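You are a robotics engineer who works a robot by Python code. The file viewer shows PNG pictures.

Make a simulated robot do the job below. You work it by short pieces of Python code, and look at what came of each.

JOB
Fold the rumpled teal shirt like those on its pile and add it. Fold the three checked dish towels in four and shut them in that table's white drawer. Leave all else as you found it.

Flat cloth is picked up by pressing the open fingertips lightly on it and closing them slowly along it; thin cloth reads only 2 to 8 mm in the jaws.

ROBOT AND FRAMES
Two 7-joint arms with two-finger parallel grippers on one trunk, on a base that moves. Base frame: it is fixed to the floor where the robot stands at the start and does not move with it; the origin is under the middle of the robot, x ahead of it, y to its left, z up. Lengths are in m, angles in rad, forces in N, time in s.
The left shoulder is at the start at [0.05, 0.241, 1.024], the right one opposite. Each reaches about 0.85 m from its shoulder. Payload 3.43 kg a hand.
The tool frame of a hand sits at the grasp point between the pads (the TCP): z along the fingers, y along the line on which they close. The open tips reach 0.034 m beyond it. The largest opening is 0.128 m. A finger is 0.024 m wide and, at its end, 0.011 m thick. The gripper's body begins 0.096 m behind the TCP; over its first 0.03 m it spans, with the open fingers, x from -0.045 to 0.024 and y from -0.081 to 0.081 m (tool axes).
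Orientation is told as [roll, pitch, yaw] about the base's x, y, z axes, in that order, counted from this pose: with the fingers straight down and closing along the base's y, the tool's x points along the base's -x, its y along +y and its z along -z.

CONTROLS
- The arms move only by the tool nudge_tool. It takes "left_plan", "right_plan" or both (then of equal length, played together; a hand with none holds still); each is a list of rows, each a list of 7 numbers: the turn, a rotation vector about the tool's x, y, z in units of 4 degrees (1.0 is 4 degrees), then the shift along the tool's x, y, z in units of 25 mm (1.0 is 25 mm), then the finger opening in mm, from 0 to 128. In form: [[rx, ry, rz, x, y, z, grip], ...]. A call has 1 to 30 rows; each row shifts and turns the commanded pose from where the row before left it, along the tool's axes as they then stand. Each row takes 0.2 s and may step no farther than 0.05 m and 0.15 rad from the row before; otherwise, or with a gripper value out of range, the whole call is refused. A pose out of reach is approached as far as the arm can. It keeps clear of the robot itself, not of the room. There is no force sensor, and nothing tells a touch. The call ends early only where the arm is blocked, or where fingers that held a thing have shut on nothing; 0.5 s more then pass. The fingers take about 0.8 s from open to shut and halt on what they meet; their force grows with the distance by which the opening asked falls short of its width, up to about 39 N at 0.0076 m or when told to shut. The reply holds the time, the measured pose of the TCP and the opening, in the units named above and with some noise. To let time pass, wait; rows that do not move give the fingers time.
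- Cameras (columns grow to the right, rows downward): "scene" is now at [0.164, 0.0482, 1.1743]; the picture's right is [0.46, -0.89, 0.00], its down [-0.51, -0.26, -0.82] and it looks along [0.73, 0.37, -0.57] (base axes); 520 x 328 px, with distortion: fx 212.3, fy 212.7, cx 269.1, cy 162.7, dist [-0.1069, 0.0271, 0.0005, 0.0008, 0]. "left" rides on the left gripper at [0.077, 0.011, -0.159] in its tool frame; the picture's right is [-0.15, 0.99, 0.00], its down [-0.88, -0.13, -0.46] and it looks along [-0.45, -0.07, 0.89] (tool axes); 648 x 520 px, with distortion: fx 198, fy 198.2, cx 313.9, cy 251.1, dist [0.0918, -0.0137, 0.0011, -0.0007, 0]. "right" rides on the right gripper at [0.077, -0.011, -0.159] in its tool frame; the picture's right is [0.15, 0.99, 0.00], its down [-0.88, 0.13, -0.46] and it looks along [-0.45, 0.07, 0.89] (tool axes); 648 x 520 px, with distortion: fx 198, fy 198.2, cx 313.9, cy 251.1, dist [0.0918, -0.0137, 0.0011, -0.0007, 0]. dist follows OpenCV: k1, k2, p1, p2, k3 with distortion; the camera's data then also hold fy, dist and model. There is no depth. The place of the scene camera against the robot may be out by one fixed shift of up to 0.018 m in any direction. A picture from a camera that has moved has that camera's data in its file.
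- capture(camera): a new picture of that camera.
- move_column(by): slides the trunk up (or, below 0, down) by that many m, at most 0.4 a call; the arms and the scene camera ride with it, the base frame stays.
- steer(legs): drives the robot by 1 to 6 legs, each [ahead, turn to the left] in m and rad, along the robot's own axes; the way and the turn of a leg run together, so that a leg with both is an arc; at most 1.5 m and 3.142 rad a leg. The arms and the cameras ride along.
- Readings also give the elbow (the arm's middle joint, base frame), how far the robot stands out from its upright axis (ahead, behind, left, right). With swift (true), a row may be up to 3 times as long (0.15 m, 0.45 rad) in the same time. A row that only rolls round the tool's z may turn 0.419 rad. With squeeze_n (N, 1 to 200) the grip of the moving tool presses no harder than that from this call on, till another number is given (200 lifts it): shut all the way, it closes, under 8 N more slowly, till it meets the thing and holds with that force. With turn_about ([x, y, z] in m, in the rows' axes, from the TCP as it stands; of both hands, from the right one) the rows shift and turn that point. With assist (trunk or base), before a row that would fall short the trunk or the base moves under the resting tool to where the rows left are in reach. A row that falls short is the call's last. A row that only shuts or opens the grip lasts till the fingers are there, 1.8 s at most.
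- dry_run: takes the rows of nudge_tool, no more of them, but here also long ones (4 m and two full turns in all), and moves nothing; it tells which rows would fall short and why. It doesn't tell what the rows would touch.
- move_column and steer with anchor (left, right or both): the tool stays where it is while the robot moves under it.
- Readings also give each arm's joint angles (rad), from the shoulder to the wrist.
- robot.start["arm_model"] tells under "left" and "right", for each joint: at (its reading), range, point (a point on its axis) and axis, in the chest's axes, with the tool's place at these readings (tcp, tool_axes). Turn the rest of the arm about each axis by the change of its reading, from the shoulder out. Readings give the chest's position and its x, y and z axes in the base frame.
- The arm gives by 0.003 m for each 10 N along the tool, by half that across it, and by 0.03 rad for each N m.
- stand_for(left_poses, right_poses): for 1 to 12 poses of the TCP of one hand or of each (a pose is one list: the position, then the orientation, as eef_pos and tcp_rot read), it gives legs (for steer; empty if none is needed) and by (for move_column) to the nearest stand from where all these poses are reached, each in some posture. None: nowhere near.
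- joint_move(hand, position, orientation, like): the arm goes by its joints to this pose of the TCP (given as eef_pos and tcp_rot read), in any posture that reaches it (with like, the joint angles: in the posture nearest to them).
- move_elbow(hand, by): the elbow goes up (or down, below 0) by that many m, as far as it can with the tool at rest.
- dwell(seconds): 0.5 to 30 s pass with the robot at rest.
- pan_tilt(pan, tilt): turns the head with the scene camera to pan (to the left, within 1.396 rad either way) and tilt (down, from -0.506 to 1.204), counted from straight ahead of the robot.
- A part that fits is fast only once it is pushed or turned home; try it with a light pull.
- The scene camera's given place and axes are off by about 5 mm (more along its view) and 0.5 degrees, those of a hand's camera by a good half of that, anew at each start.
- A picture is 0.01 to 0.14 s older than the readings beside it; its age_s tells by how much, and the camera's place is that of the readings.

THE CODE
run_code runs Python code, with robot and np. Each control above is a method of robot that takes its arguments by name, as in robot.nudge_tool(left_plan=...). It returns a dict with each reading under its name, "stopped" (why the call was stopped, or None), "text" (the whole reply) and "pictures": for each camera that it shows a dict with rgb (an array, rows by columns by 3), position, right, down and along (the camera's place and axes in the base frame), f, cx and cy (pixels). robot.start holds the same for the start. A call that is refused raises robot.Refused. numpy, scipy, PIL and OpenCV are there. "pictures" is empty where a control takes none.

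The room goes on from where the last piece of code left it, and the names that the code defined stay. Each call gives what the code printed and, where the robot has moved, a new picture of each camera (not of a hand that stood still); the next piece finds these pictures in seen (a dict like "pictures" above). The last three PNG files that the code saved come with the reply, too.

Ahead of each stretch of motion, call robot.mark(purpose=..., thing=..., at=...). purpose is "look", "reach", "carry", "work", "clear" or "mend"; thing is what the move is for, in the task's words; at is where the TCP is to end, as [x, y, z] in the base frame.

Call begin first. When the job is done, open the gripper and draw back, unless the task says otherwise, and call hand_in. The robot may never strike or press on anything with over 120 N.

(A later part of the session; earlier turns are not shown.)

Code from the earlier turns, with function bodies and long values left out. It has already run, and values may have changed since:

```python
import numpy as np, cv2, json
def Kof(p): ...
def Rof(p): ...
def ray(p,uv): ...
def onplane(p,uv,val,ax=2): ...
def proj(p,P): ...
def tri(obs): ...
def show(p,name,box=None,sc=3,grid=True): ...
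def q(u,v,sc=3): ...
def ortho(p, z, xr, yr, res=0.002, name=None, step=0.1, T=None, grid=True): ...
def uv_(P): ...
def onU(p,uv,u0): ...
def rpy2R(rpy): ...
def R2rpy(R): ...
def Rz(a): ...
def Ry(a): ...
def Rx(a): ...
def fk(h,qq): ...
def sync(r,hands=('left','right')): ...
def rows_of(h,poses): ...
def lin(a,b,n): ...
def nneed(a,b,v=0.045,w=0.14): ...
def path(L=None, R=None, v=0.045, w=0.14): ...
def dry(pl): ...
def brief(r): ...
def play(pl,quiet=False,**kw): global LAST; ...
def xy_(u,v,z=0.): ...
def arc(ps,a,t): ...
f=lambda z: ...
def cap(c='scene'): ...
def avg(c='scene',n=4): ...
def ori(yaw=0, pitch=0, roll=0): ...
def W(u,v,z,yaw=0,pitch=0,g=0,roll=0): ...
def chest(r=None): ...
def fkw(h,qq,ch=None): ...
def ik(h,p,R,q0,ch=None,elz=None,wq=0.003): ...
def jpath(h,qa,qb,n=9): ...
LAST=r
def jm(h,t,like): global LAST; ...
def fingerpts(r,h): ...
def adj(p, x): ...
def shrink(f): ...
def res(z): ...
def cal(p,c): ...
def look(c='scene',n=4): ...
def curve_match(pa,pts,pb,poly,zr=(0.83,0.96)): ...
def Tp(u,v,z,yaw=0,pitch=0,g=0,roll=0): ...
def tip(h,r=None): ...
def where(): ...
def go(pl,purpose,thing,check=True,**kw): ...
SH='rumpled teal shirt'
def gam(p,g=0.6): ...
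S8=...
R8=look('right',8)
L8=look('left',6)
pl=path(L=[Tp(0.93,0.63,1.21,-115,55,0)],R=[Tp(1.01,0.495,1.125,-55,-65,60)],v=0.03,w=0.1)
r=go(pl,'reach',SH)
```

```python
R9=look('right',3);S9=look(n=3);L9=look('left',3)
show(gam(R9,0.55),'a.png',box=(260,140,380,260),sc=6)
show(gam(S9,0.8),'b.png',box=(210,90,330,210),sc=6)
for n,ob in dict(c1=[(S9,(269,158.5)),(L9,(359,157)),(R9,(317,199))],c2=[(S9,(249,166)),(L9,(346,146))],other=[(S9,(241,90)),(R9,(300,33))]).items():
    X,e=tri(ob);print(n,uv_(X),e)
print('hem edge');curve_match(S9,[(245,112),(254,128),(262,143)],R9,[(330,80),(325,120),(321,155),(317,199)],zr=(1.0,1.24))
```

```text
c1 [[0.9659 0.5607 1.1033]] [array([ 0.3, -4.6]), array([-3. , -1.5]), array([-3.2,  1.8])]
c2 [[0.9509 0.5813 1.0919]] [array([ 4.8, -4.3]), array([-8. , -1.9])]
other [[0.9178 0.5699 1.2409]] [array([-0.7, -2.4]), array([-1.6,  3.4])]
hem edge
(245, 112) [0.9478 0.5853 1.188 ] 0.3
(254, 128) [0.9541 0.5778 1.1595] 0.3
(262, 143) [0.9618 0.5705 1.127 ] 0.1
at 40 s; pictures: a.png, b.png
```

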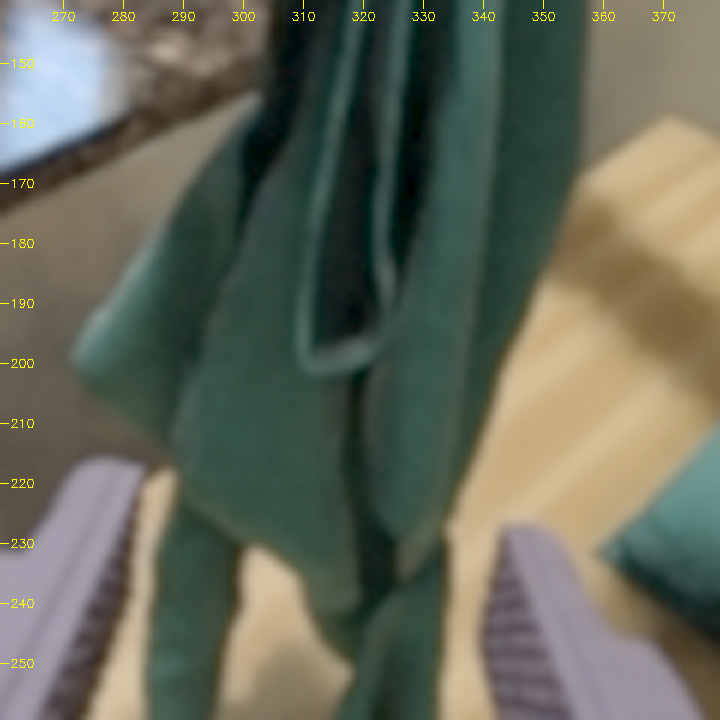

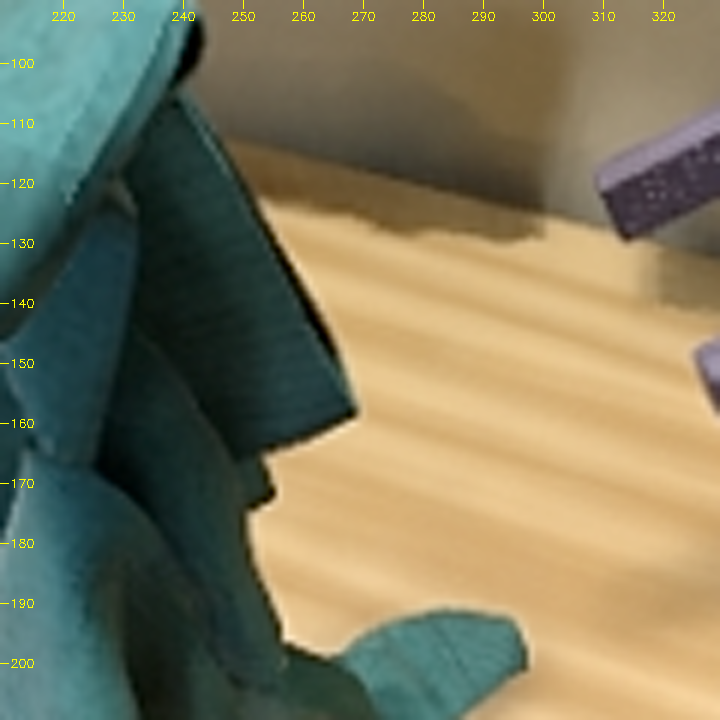

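```python
g=lambda k,gr:Tp(0.950+0.52*k,0.586-0.742*k,1.106+0.42*k,-55,-65,gr)
pl=path(R=[g(0.045,38),g(0,38)],v=[0.035,0.018])
pl['right']+=[g(0,38),g(0,0),g(0,0)]
r=go(pl,'reach',SH)
if r:
    a=look('right',3);show(gam(a,0.55),'a.png',box=(220,60,420,290),sc=4)
    b=look();show(gam(b,0.8),'b.png',box=(150,30,400,260),sc=5)
```

```text
DRY 8 every row is in reach
t 42.4 stopped None base [0.5629, 0.4997, 0.237] chest z 1.2181 out [0.52, 0.28, 0.56, 0.44]
  left [0.8721 0.7459 1.2292] [ 0.003 -0.956 -1.909] gap 0.0061 err mm [ 0.4 -0.1 -0.3] 0.004 q [1.752, 0.984, -1.351, 1.634, 2.66, -1.689, -1.213] el [0.675, 1.031, 1.256]
  right [0.9066 0.6548 1.1202] [ 0.002  1.135 -0.855] gap 0.0026 err mm [-0.3  0.2 -0.2] 0.003 q [1.599, 0.548, -1.6, 1.686, -0.503, 0.972, -1.272] el [0.968, 0.203, 1.225]
left tip [0.9305 0.6299 1.2096] elbow [0.7746 0.9585 1.256 ]
right tip [0.9497 0.5862 1.1058] elbow [0.9834 0.1053 1.225 ]
at 43 s; pictures: scene, right, a.png, b.png
```

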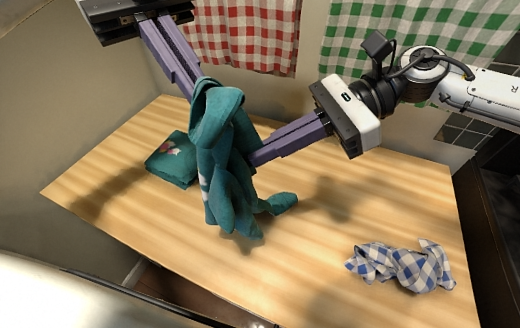

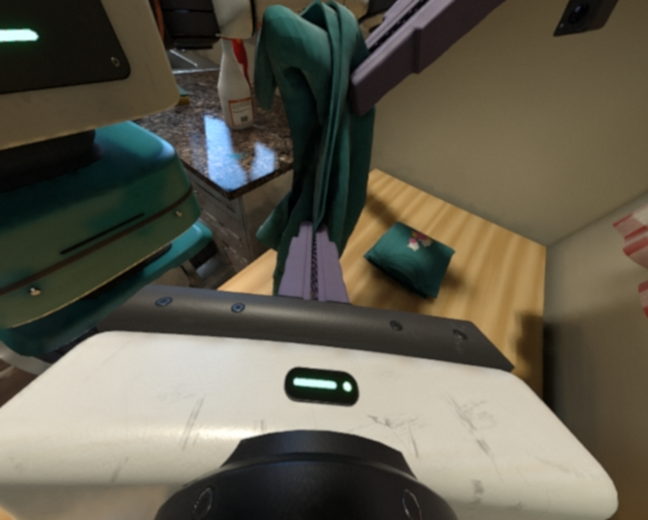

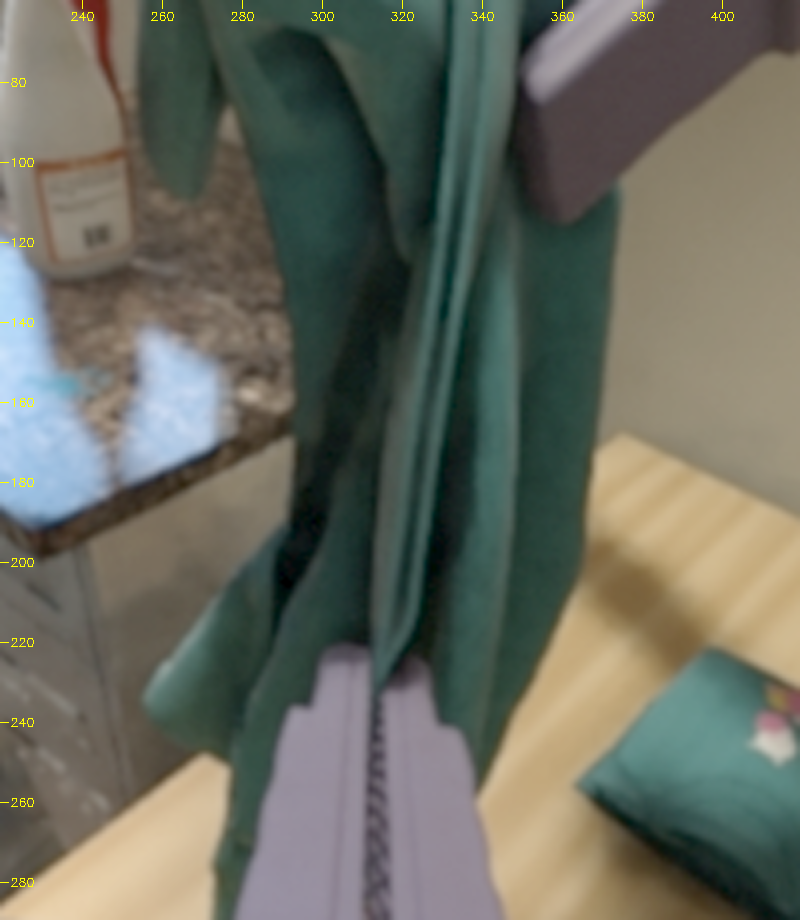

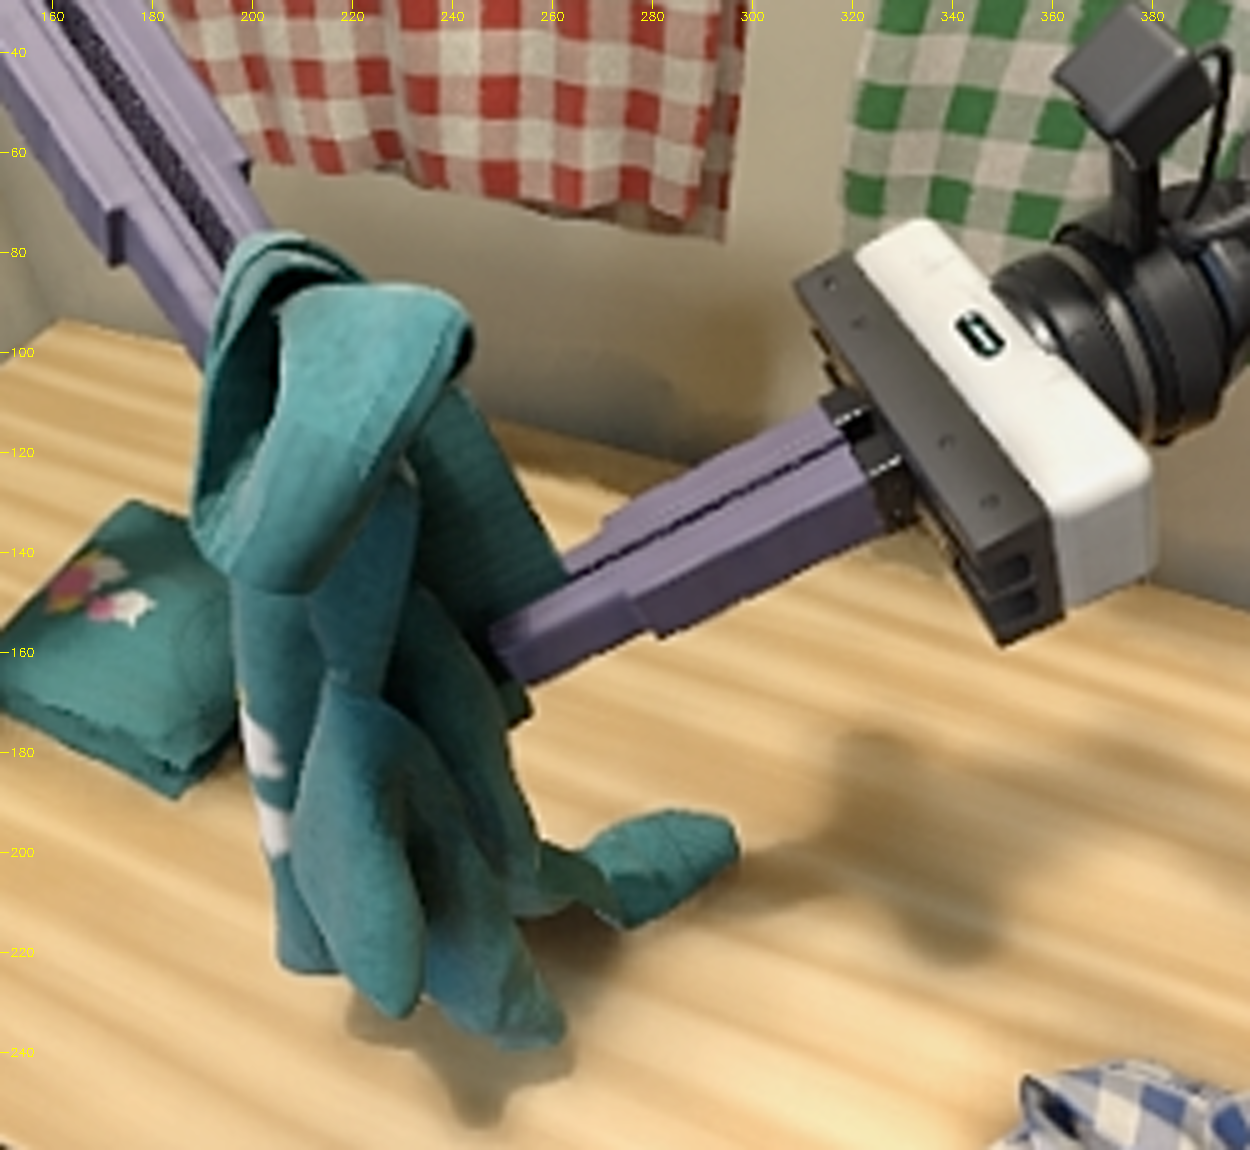

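```python
pl=path(L=[Tp(0.96,0.635,1.24,-100,55,0),Tp(0.99,0.625,1.26,-90,55,0)],R=[Tp(0.98,0.545,1.19,-70,-55,0),Tp(1.0,0.52,1.29,-90,-40,0)],v=0.04)
r=go(pl,'work',SH)
if r:
    b=look(n=2);show(gam(b,0.8),'b.png',box=(150,0,400,260),sc=4)
    pl=path(L=[Tp(0.99,0.625,1.26,-90,55,50),Tp(0.99,0.70,1.27,-90,60,50),Tp(0.99,0.72,1.13,-90,70,50)])
    r=go(pl,'reach',SH)
    a=look('left',3);show(gam(a,0.55),'a.png',box=(170,0,470,300),sc=4)
    c=look(n=3);show(gam(c,0.8),'c.png',box=(150,0,400,260),sc=4)
```

```text
DRY 7 every row is in reach
t 44.5 stopped None base [0.5629, 0.4997, 0.237] chest z 1.2143 out [0.49, 0.28, 0.56, 0.46]
  left [0.9204 0.7483 1.2799] [ 0.005 -0.963 -1.477] gap 0.0058 err mm [ 0.5 -0.1  0.4] 0.005 q [1.906, 1.04, -1.372, 1.642, 2.585, -1.452, -0.885] el [0.652, 1.036, 1.275]
  right [0.9444 0.5961 1.3148] [ 0.003  0.696 -1.471] gap 0.0026 err mm [-0.9  0.6 -1.2] 0.004 q [2.435, 0.593, -1.765, 1.676, -0.6, 1.138, -0.36] el [0.876, 0.168, 1.415]
left tip [0.9905 0.6248 1.2605] elbow [0.7522 0.9657 1.275 ]
right tip [0.9993 0.5206 1.2887] elbow [0.8884 0.0797 1.415 ]
DRY 7 every row is in reach
t 49.5 stopped None base [0.5629, 0.4997, 0.237] chest z 1.2139 out [0.5, 0.28, 0.59, 0.46]
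  left [0.9103 0.8469 1.142 ] [ 0.003 -1.225 -1.471] gap 0.0496 err mm [ 0.3 -0.1  0.4] 0.004 q [1.48, 1.288, -1.431, 1.555, 2.761, -1.466, -1.478] el [0.588, 1.056, 1.207]
  right [0.9446 0.5952 1.3159] [ 0.003  0.7   -1.47 ] gap 0.0026 err mm [-0.7 -0.3 -0.1] 0.003 q [2.433, 0.597, -1.763, 1.674, -0.599, 1.141, -0.363] el [0.876, 0.167, 1.415]
left tip [0.9904 0.7198 1.1305] elbow [0.6905 0.992  1.207 ]
right tip [0.9994 0.5198 1.2899] elbow [0.8883 0.0787 1.415 ]
at 53 s; pictures: scene, right, left, b.png, a.png, c.png
```

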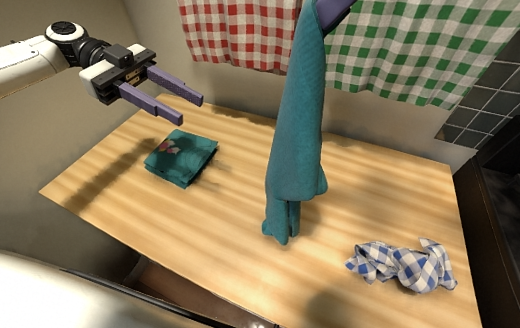

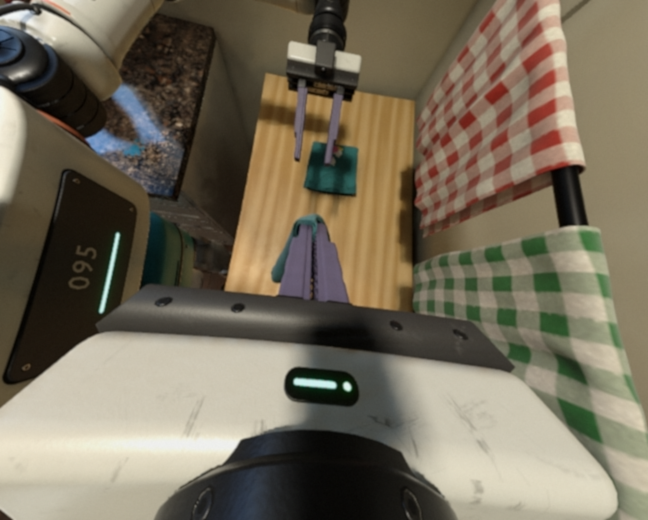

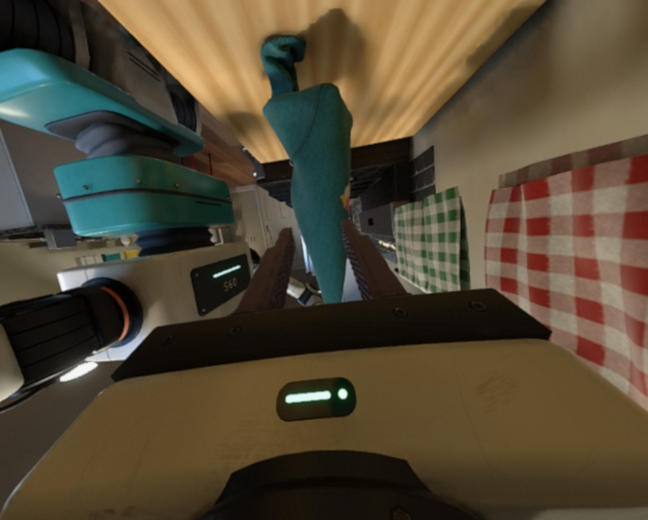

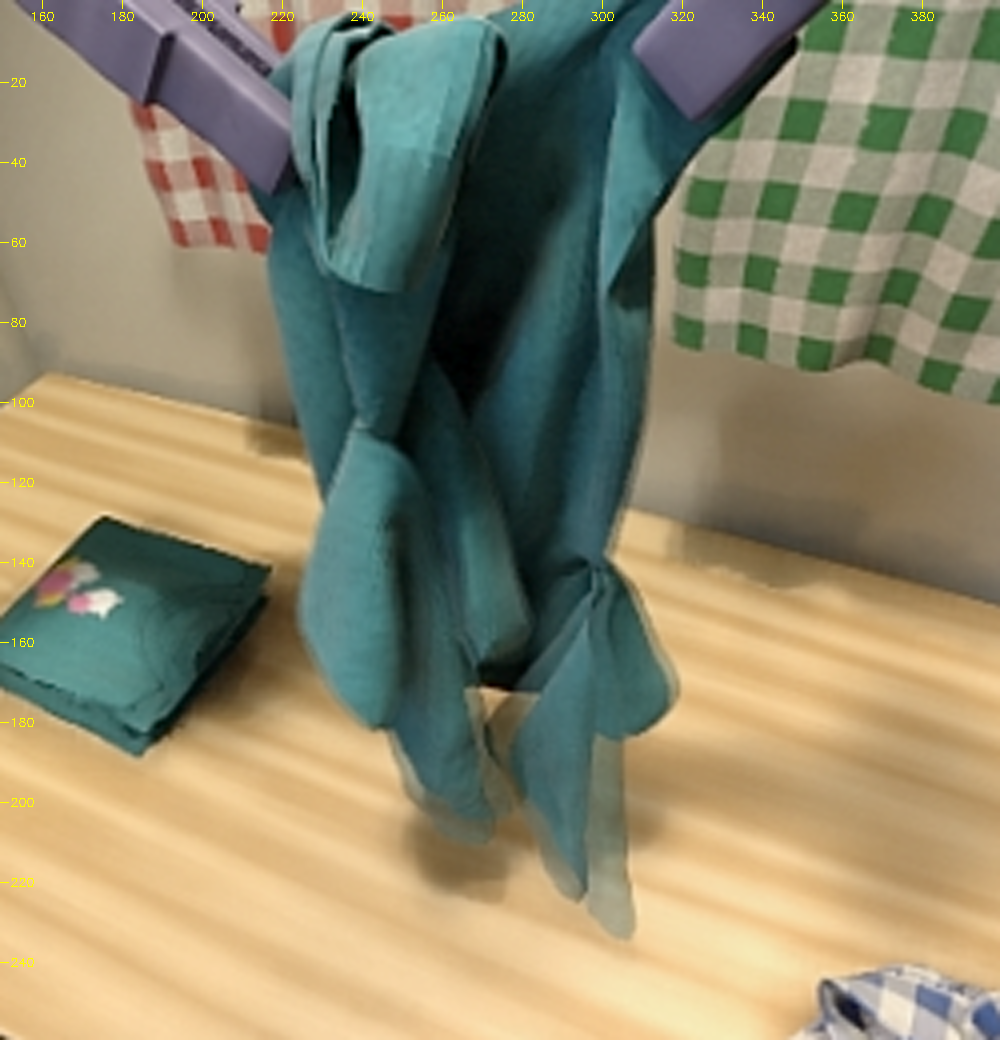

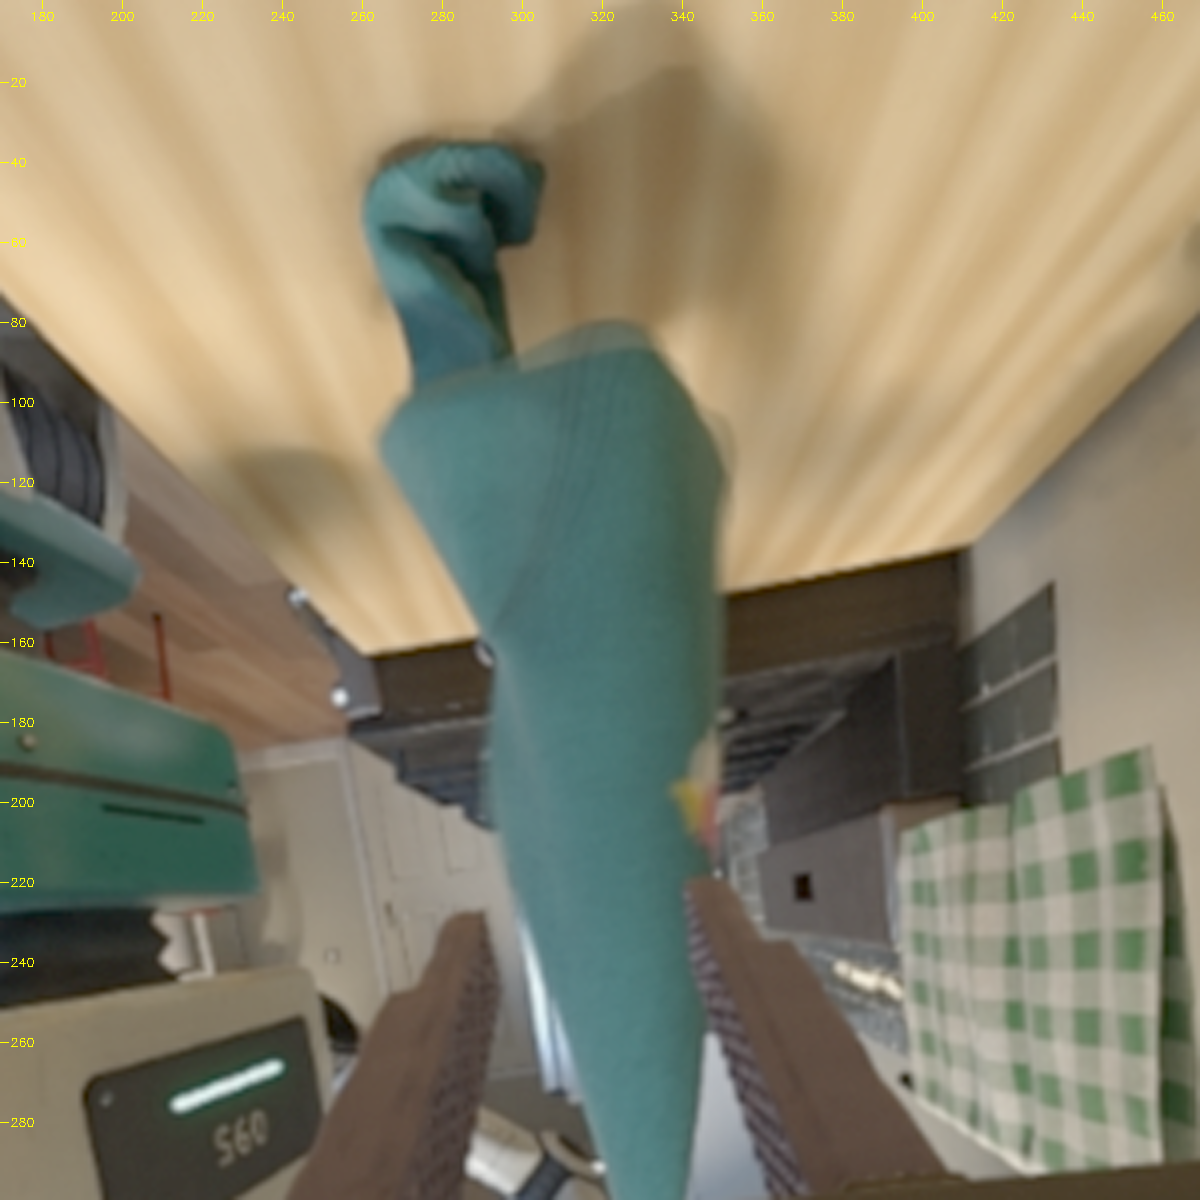

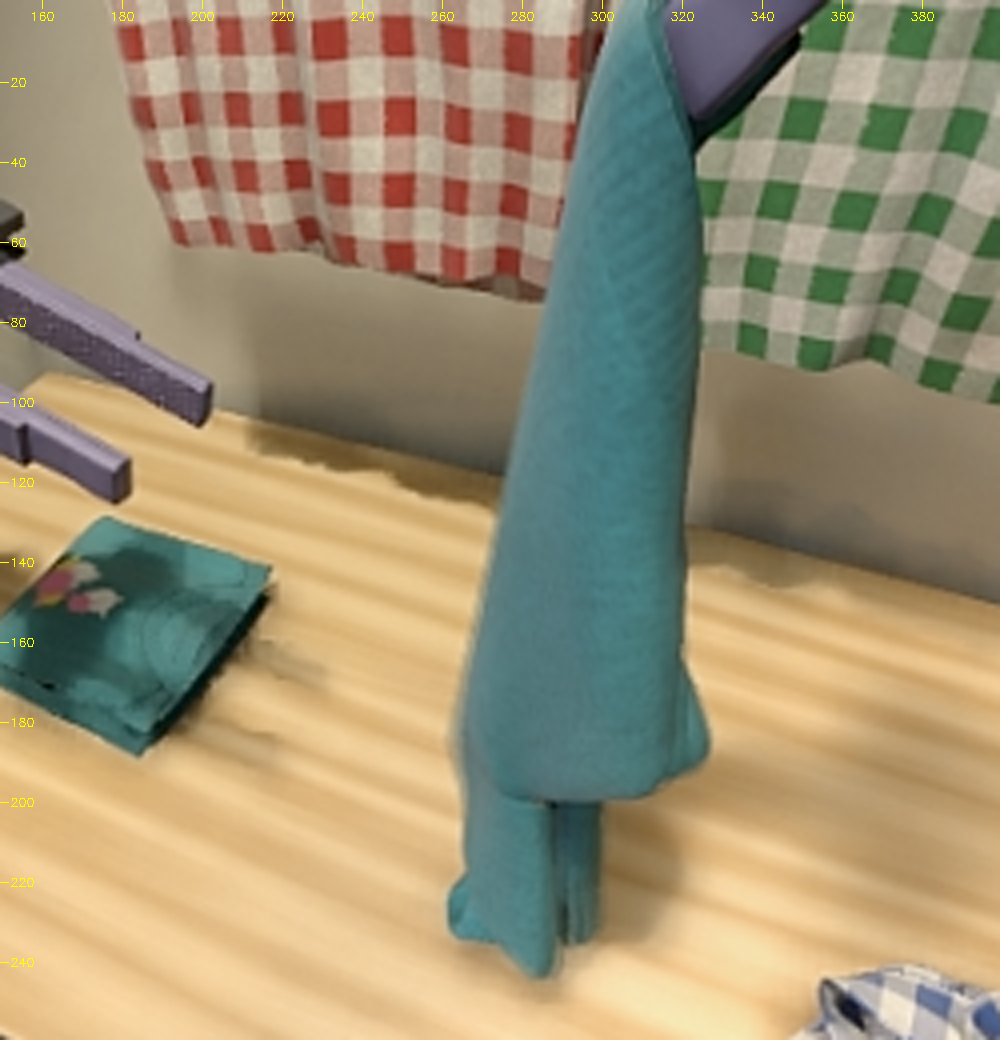

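```python
S10=look(n=4);L10=look('left',4);R10=look('right',4)
show(gam(S10,0.8),'a.png',box=(240,110,360,255),sc=8)
show(gam(L10,0.6),'b.png',box=(240,20,380,220),sc=5)
show(gam(R10,0.6),'c.png',box=(250,195,370,305),sc=7)
for yaw,pit,pos in [(-180,-20,(1.08,0.58,1.25)),(-180,0,(1.05,0.56,1.25)),(-180,-40,(1.1,0.6,1.25)),(-150,-20,(1.08,0.6,1.25)),(-135,10,(1.05,0.56,1.25)),(-135,30,(1.02,0.5,1.25)),(-200,-20,(1.08,0.56,1.25))]:
    t=Tp(*pos,yaw,pit,0);qq,e=ik('right',t[0],t[1],LAST['right_joint angles']);P_,_,pts,_=fkw('right',qq)
    print(yaw,pit,pos,qq.round(2),round(e,4),'wrist',uv_(pts[5])[0].round(2),'el',uv_(pts[3])[0].round(2))
```

```text
-180 -20 (1.08, 0.58, 1.25) [ 2.62 -0.25 -2.2   1.   -0.58  1.46  1.06] 0.0001 wrist [0.99 0.58 1.5 ] el [0.84 0.32 1.47]
-180 0 (1.05, 0.56, 1.25) [ 2.43 -0.24 -2.12  0.71 -0.5   1.81  0.97] 0.0002 wrist [1.05 0.56 1.52] el [0.88 0.33 1.43]
-180 -40 (1.1, 0.6, 1.25) [ 2.84 -0.35 -2.3   1.27 -0.67  1.11  1.24] 0.0001 wrist [0.93 0.6  1.46] el [0.77 0.34 1.48]
-150 -20 (1.08, 0.6, 1.25) [ 2.56 -0.13 -2.09  1.07 -0.63  1.35  0.59] 0.0001 wrist [1.   0.55 1.5 ] el [0.86 0.29 1.46]
-135 10 (1.05, 0.56, 1.25) [ 2.36 -0.38 -2.32  0.46 -0.34  1.99  0.08] 0.0181 wrist [1.07 0.58 1.51] el [0.88 0.37 1.41]
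-135 30 (1.02, 0.5, 1.25) [ 2.51 -0.33 -2.55  0.82 -0.12  1.99  0.  ] 0.0542 wrist [1.07 0.56 1.47] el [0.86 0.35 1.44]
-200 -20 (1.08, 0.56, 1.25) [ 2.61 -0.31 -2.27  0.91 -0.56  1.58  1.35] 0.0001 wrist [0.99 0.59 1.5 ] el [0.83 0.34 1.46]
at 54 s; pictures: a.png, b.png, c.png
```

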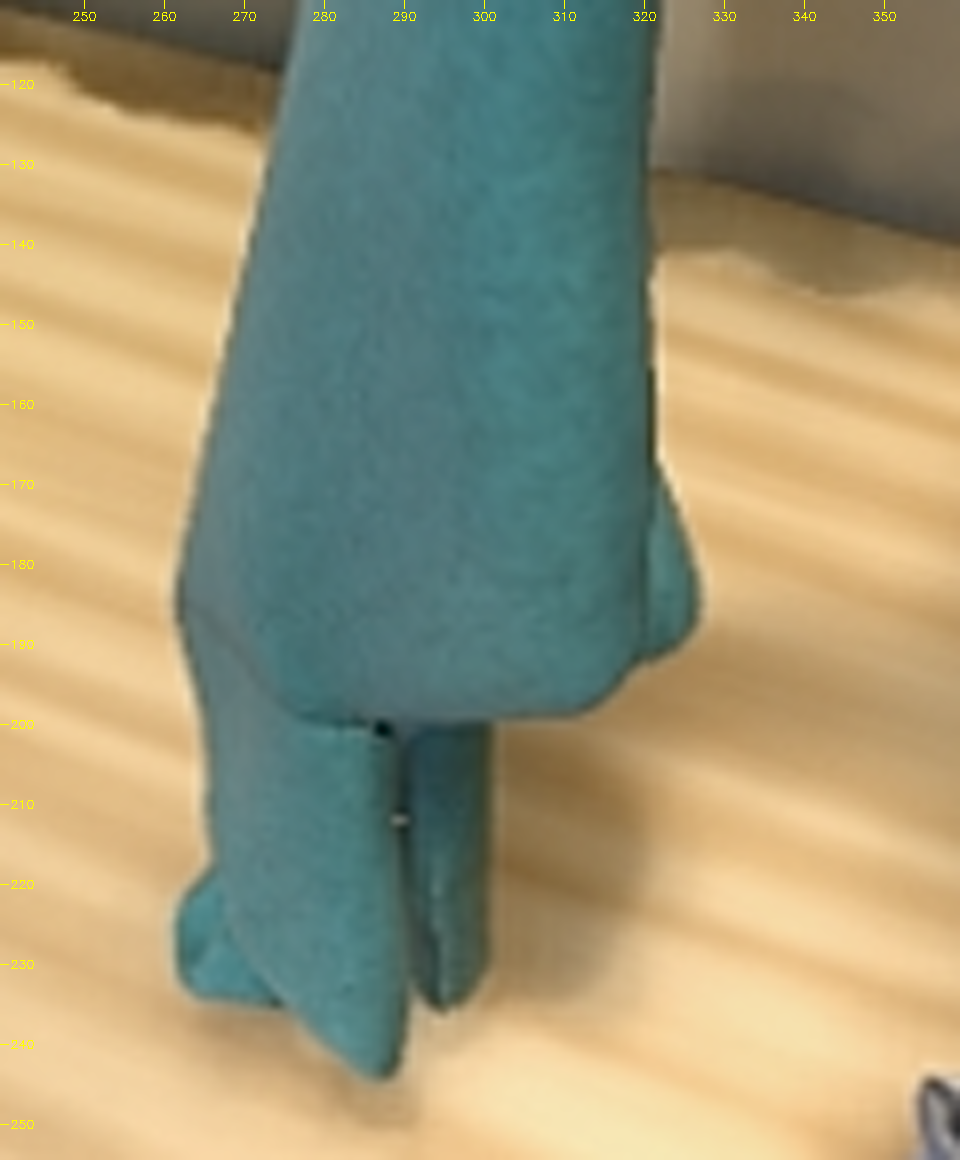

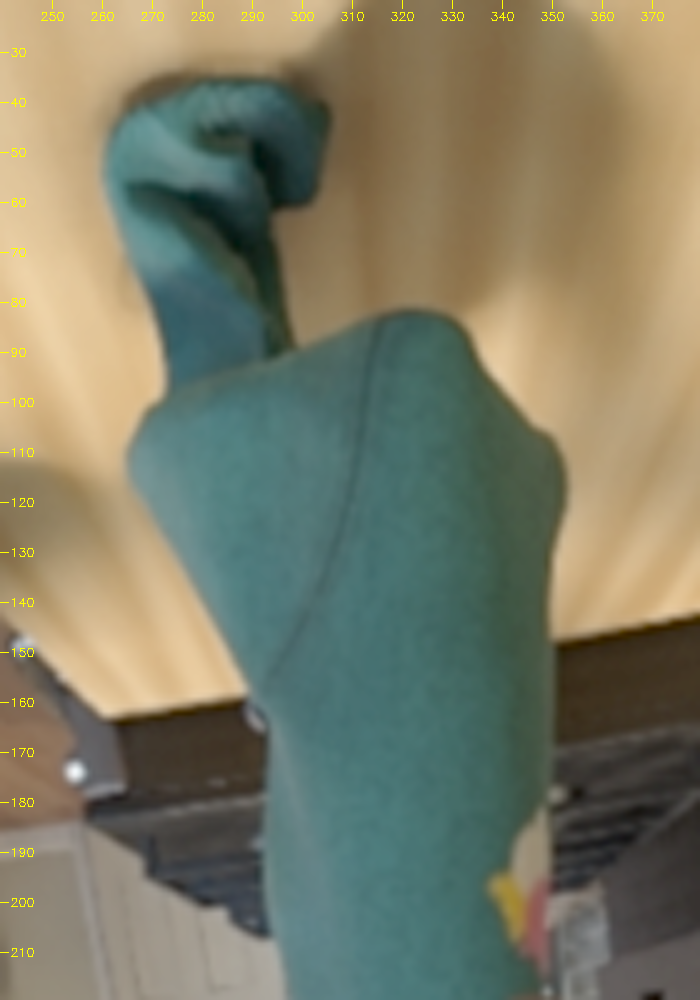

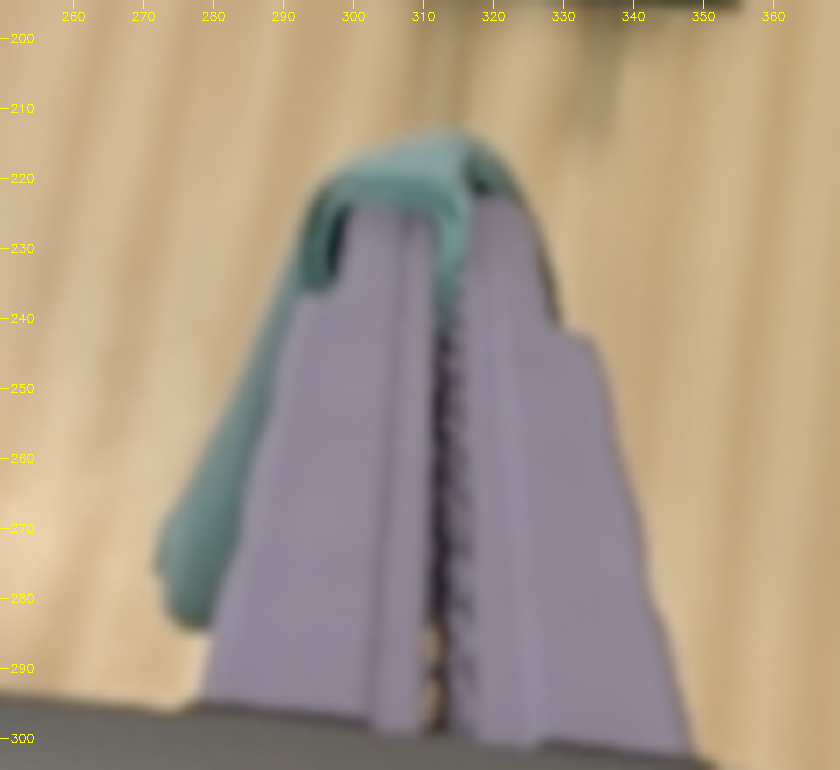

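```python
for n,ob in dict(a=[(S10,(317,194)),(R10,(279,284.5))],b=[(S10,(310,198)),(R10,(273,278))],c=[(S10,(277,199)),(L10,(265.5,110))],d=[(S10,(262,186)),(L10,(320,82))],e=[(S10,(287,244)),(L10,(261,50))],f=[(S10,(267,188)),(L10,(292,156))]).items():
    X,e=tri(ob);print(n,uv_(X),e)
for z in (1.0,1.03,1.06,1.09): print(z,uv_(onplane(S10,[(318,194),(310,198),(295,199),(277,199)],z))[:,:2].ravel(),uv_(onplane(R10,[(279,284.5),(272,276)],z))[:,:2].ravel())
for yaw,pit,pos in [(-225,-20,(1.05,0.55,1.27)),(-225,-35,(1.07,0.53,1.27)),(-215,-25,(1.08,0.55,1.27)),(-215,-15,(1.05,0.55,1.26))]:
    t=Tp(*pos,yaw,pit,0);qq,e=ik('right',t[0],t[1],LAST['right_joint angles']);P_,_,pts,_=fkw('right',qq)
    print(yaw,pit,pos,qq.round(2),round(e,4),'wrist',uv_(pts[5])[0].round(2),'el',uv_(pts[3])[0].round(2))
    dry(path(R=[Tp(1.04,0.54,1.28,-150,-30,0),t]))
```

```text
a [[0.9568 0.4739 1.0496]] [array([-0.2, -0.1]), array([-0. ,  0.1])]
b [[0.9426 0.484  1.0541]] [array([-1.2, -0.5]), array([-0.2,  0.9])]
c [[0.9549 0.5603 0.9416]] [array([-8.8, 10.2]), array([17.2,  9.1])]
d [[1.0181 0.6011 0.9239]] [array([ 0.6, -0.9]), array([-1.7, -1. ])]
e [[0.9377 0.5099 0.811 ]] [array([-2.1,  2.5]), array([4.8, 2.4])]
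f [[0.9636 0.5669 1.0025]] [array([-0.7,  1. ]), array([1.4, 0.6])]
1.0 [0.9911 0.4718 0.9769 0.4837 0.9645 0.5093 0.952  0.5405] [0.953  0.4765 0.9336 0.4944]
1.03 [0.9707 0.4719 0.9578 0.4828 0.9465 0.5061 0.9351 0.5346] [0.9553 0.4751 0.9372 0.4919]
1.06 [0.9504 0.4721 0.9387 0.4819 0.9284 0.503  0.9181 0.5288] [0.9577 0.4737 0.9407 0.4895]
1.09 [0.93   0.4722 0.9195 0.481  0.9104 0.4999 0.9011 0.5229] [0.96   0.4724 0.9442 0.487 ]
-225 -20 (1.05, 0.55, 1.27) [ 2.53 -0.38 -2.13  0.69 -0.7   1.88  1.77] 0.0003 wrist [0.98 0.61 1.52] el [0.84 0.36 1.44]
DRY 18 right hand would fall short: row 17, 18 (row 17: the arm would meet the robot's body; short by 0.002 m and 0.087 rad; no clear posture reaches the last pose from here; it does with the base 0.1 m ahead and 0.0 to the left; it does with the tool turned by [0.192, -0.157, 0.087] rad about the base axes; with assist the robot looks for a place from which the rows are in reach)
-225 -35 (1.07, 0.53, 1.27) [ 2.49 -0.38 -1.98  0.81 -1.05  1.93  1.85] 0.0004 wrist [0.96 0.64 1.49] el [0.85 0.37 1.43]
DRY 18 right hand would fall short: row 17, 18 (row 17: the arm would meet the robot's body; short by 0.003 m and 0.105 rad; no clear posture reaches the last pose from here; it does with the tool turned by [0.157, -0.14, 0.157] rad about the base axes; with assist the robot looks for a place from which the rows are in reach)
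-215 -25 (1.08, 0.55, 1.27) [ 2.54 -0.38 -2.18  0.73 -0.74  1.78  1.59] 0.0002 wrist [0.99 0.62 1.51] el [0.84 0.36 1.44]
DRY 17 right hand would fall short: row 17 (row 17: the arm would meet the robot's body; short by 0.006 m and 0.122 rad; no clear posture reaches the last pose from here; it does with the base 0.1 m ahead and 0.0 to the left; it does with the tool turned by [0.209, -0.122, 0.105] rad about the base axes; with assist the robot looks for a place from which the rows are in reach)
-215 -15 (1.05, 0.55, 1.26) [ 2.62 -0.33 -2.28  0.84 -0.47  1.72  1.57] 0.0001 wrist [0.99 0.59 1.52] el [0.83 0.35 1.46]
DRY 17 every row is in reach
at 54 s; pictures: scene
```

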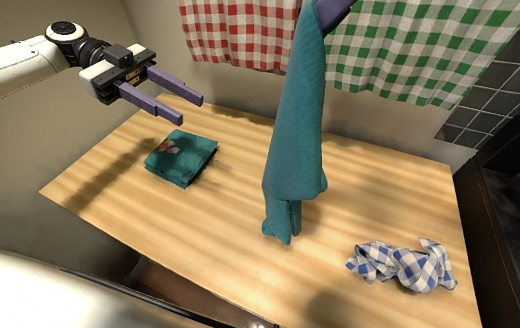

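```python
pl=path(L=[Tp(0.99,0.72,1.10,-75,62,50),Tp(0.99,0.71,1.07,-55,55,50)],R=[Tp(1.04,0.54,1.28,-150,-30,0),Tp(1.05,0.55,1.265,-213,-13,0)])
r=go(pl,'work',SH)
if r:
    robot.dwell(seconds=1.0)
    L11=look('left',3);show(gam(L11,0.55),'a.png',box=(200,20,460,320),sc=4)
    S11=look(n=3);show(gam(S11,0.8),'b.png',box=(170,0,400,260),sc=4)
    R11=look('right',3);show(gam(R11,0.6),'c.png',box=(220,160,420,320),sc=5)
```

```text
DRY 17 every row is in reach
t 57.7 stopped None base [0.5629, 0.4997, 0.237] chest z 1.2135 out [0.5, 0.28, 0.61, 0.3]
  left [0.8971 0.8268 1.0902] [ 0.002 -0.958 -0.862] gap 0.0496 err mm [1.1 0.4 0.7] 0.002 q [1.464, 1.639, -1.424, 2.197, 2.215, -0.815, -0.782] el [0.48, 1.049, 1.216]
  right [0.9823 0.6556 1.2979] [-0.003  0.23   2.663] gap 0.0026 err mm [-0.7  0.  -0.2] 0.005 q [2.552, -0.271, -2.122, 0.824, -0.609, 1.77, 1.593] el [0.812, 0.416, 1.452]
left tip [0.9911 0.7103 1.0706] elbow [0.5823 0.9958 1.216 ]
right tip [1.0494 0.5501 1.2648] elbow [0.8495 0.3329 1.452 ]
at 60 s; pictures: scene, right, left, a.png, b.png, c.png
```

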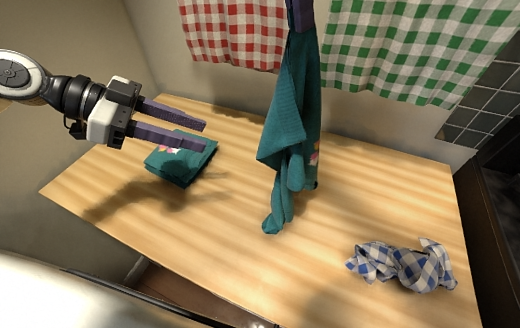

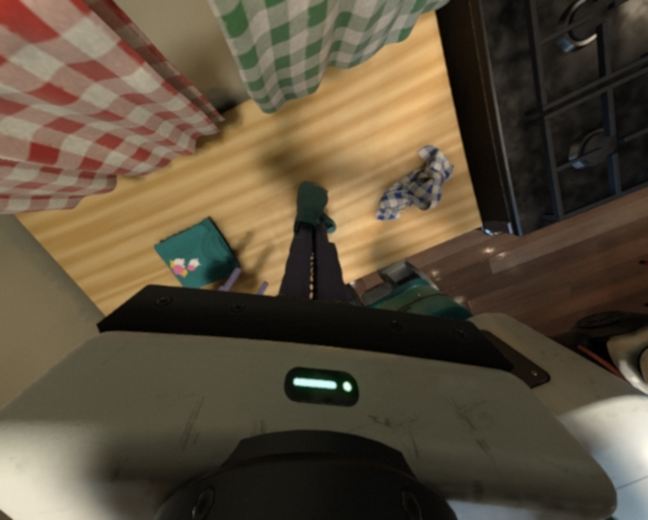

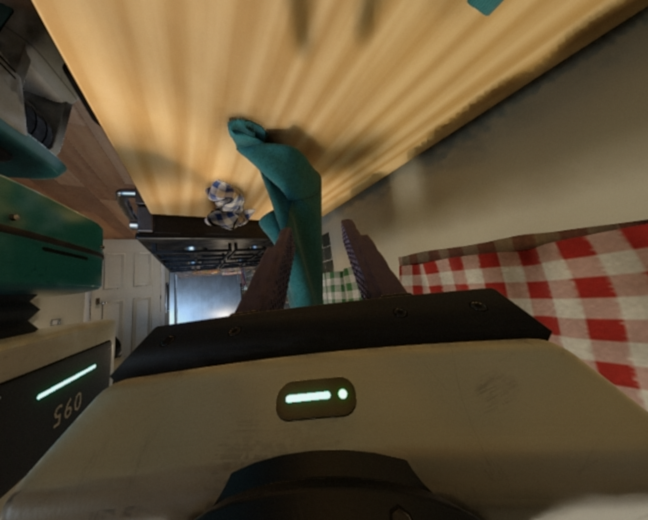

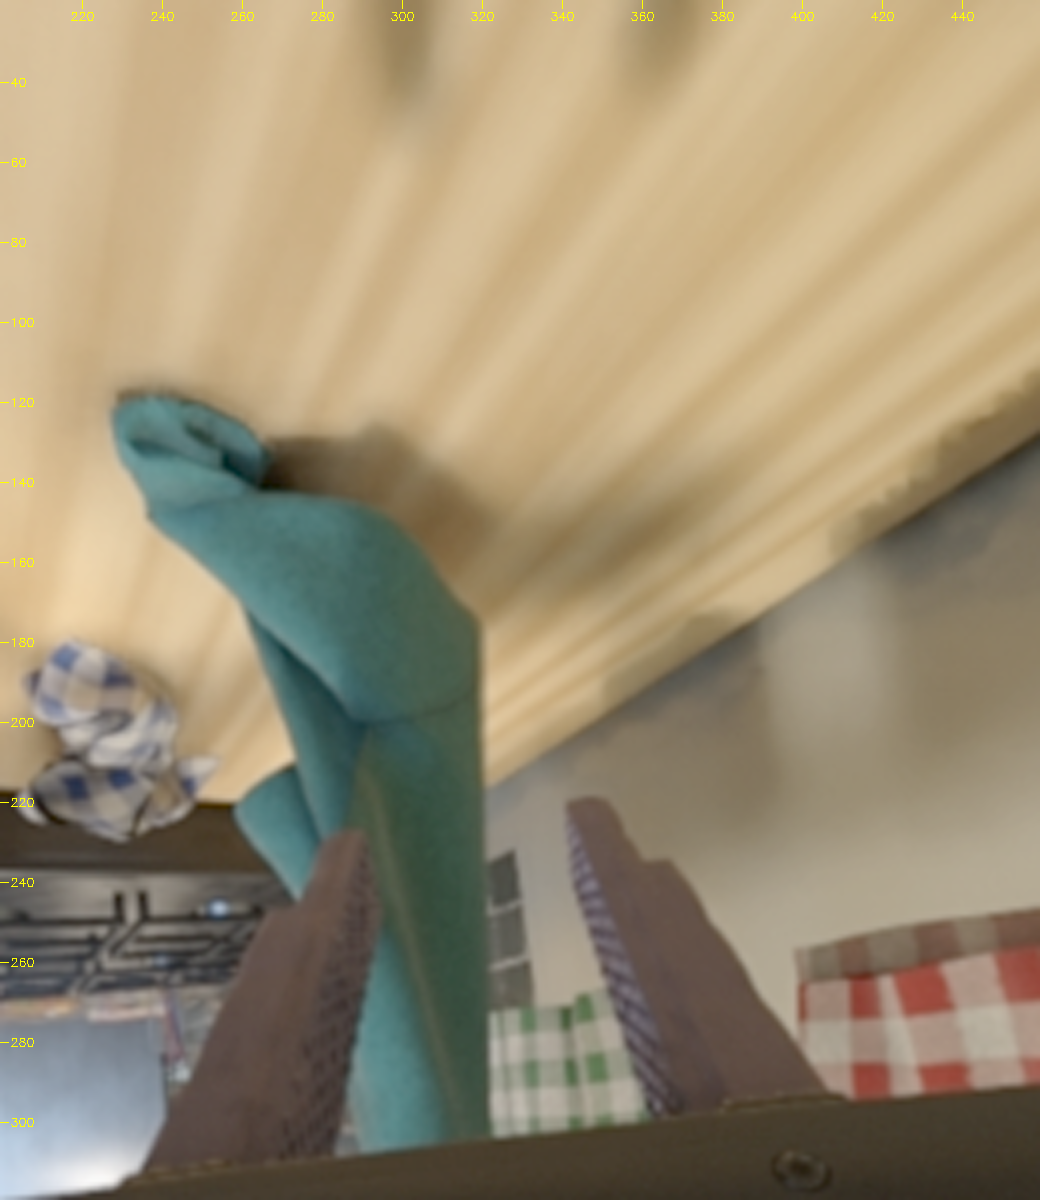

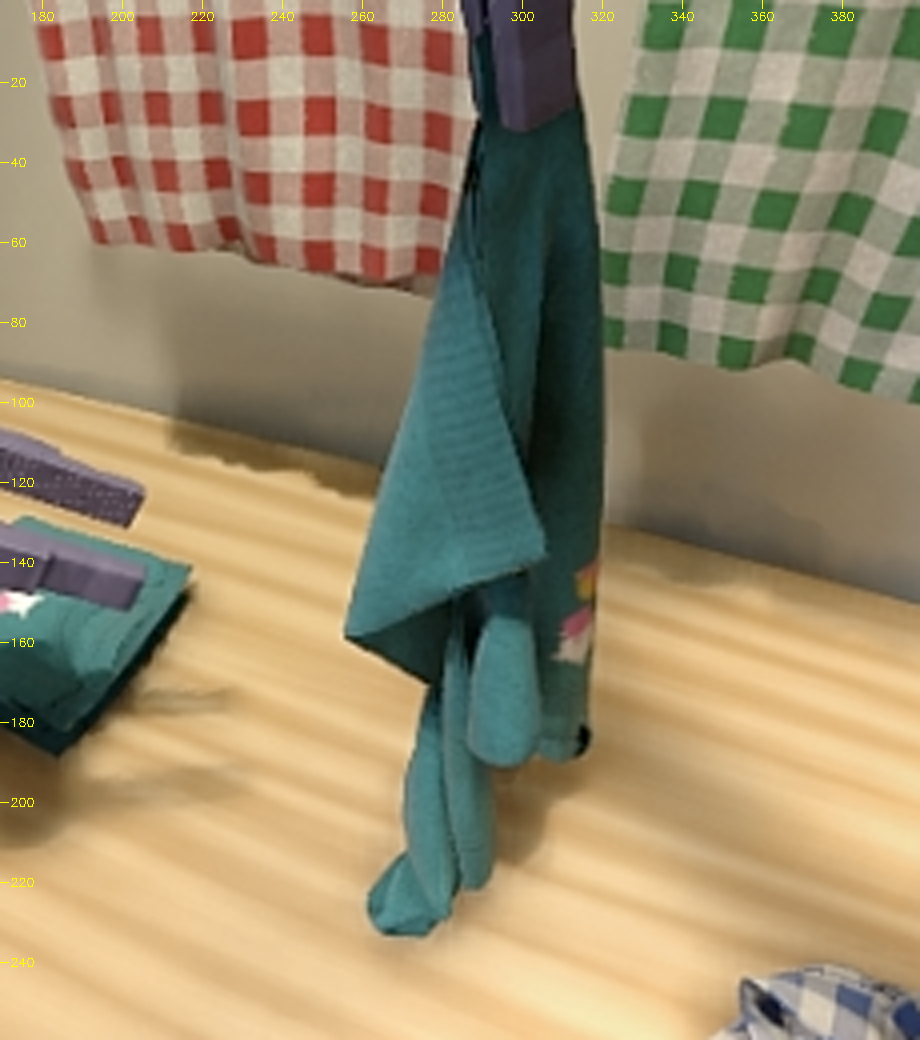

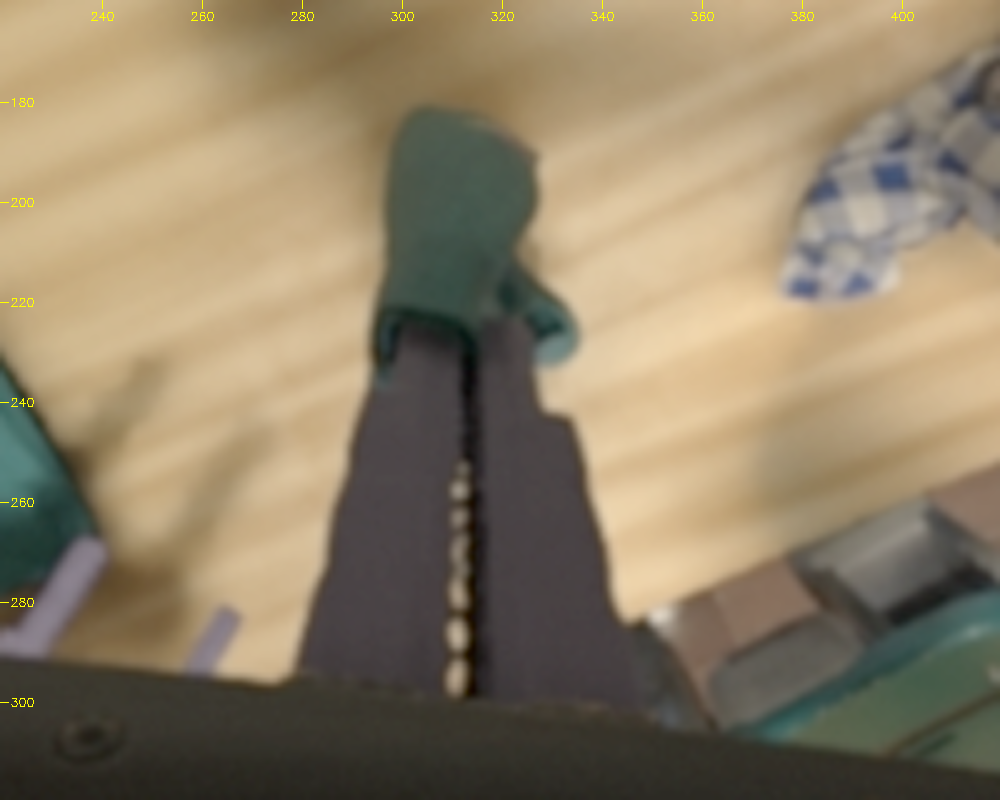

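```python
S11=look(n=4);L11=look('left',4)
show(gam(L11,0.7),'a.png',box=(250,180,340,315),sc=8)
show(gam(S11,0.8),'b.png',box=(245,40,335,195),sc=7)
for n,ob in dict(apex=[(S11,(256,159)),(L11,(290,212))],arm=[(S11,(276,170)),(L11,(290,198))],sh=[(S11,(295,191)),(L11,(258,221))]).items():
    X,e=tri(ob);print(n,uv_(X),e)
for z in (1.0,1.02,1.04,1.06,1.08,1.1):
    X=onplane(S11,[(306,138)],z);Y=onplane(S11,[(256,159)],z);print(z,uv_(X)[0],proj(L11,X)[0].round(0),proj(R11,X)[0].round(0),np.linalg.norm(uv_(X)[0]-tip('right')).round(3),'apex',uv_(Y)[0],proj(L11,Y)[0].round(0))
print('hem edge');curve_match(S11,[(288,70),(295,95),(301,118)],L11,[(290,308),(286,288),(282,270)],zr=(1.0,1.24))
```

```text
apex [[1.0139 0.6118 1.0115]] [array([-0.3,  1.8]), array([2.1, 1.6])]
arm [[1.0343 0.5743 0.97  ]] [array([-0.3,  1.4]), array([1.5, 1.1])]
sh [[0.9872 0.5156 0.9929]] [array([ 0.2, -0.6]), array([-0.6, -0.3])]
1.0 [1.1326 0.5355 1.    ] [327. 224.] [298. 178.] 0.278 apex [1.0279 0.6181 1.    ] [301. 206.]
1.02 [1.1107 0.5319 1.02  ] [319. 233.] [304. 187.] 0.253 apex [1.0122 0.6097 1.02  ] [291. 219.]
1.04 [1.0889 0.5283 1.04  ] [310. 243.] [310. 195.] 0.229 apex [0.9965 0.6012 1.04  ] [281. 233.]
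1.06 [1.0671 0.5247 1.06  ] [301. 253.] [316. 205.] 0.207 apex [0.9807 0.5928 1.06  ] [270. 247.]
1.08 [1.0453 0.5211 1.08  ] [292. 264.] [323. 215.] 0.187 apex [0.965  0.5844 1.08  ] [259. 262.]
1.1 [1.0235 0.5175 1.1   ] [282. 275.] [331. 225.] 0.17 apex [0.9493 0.576  1.1   ] [248. 277.]
hem edge
(288, 70) [1.044  0.5623 1.2015] 31.0
(295, 95) [1.0314 0.5453 1.171 ] 8.5
(301, 118) [1.0255 0.5307 1.1365] 0.1
at 60 s; pictures: a.png, b.png
```

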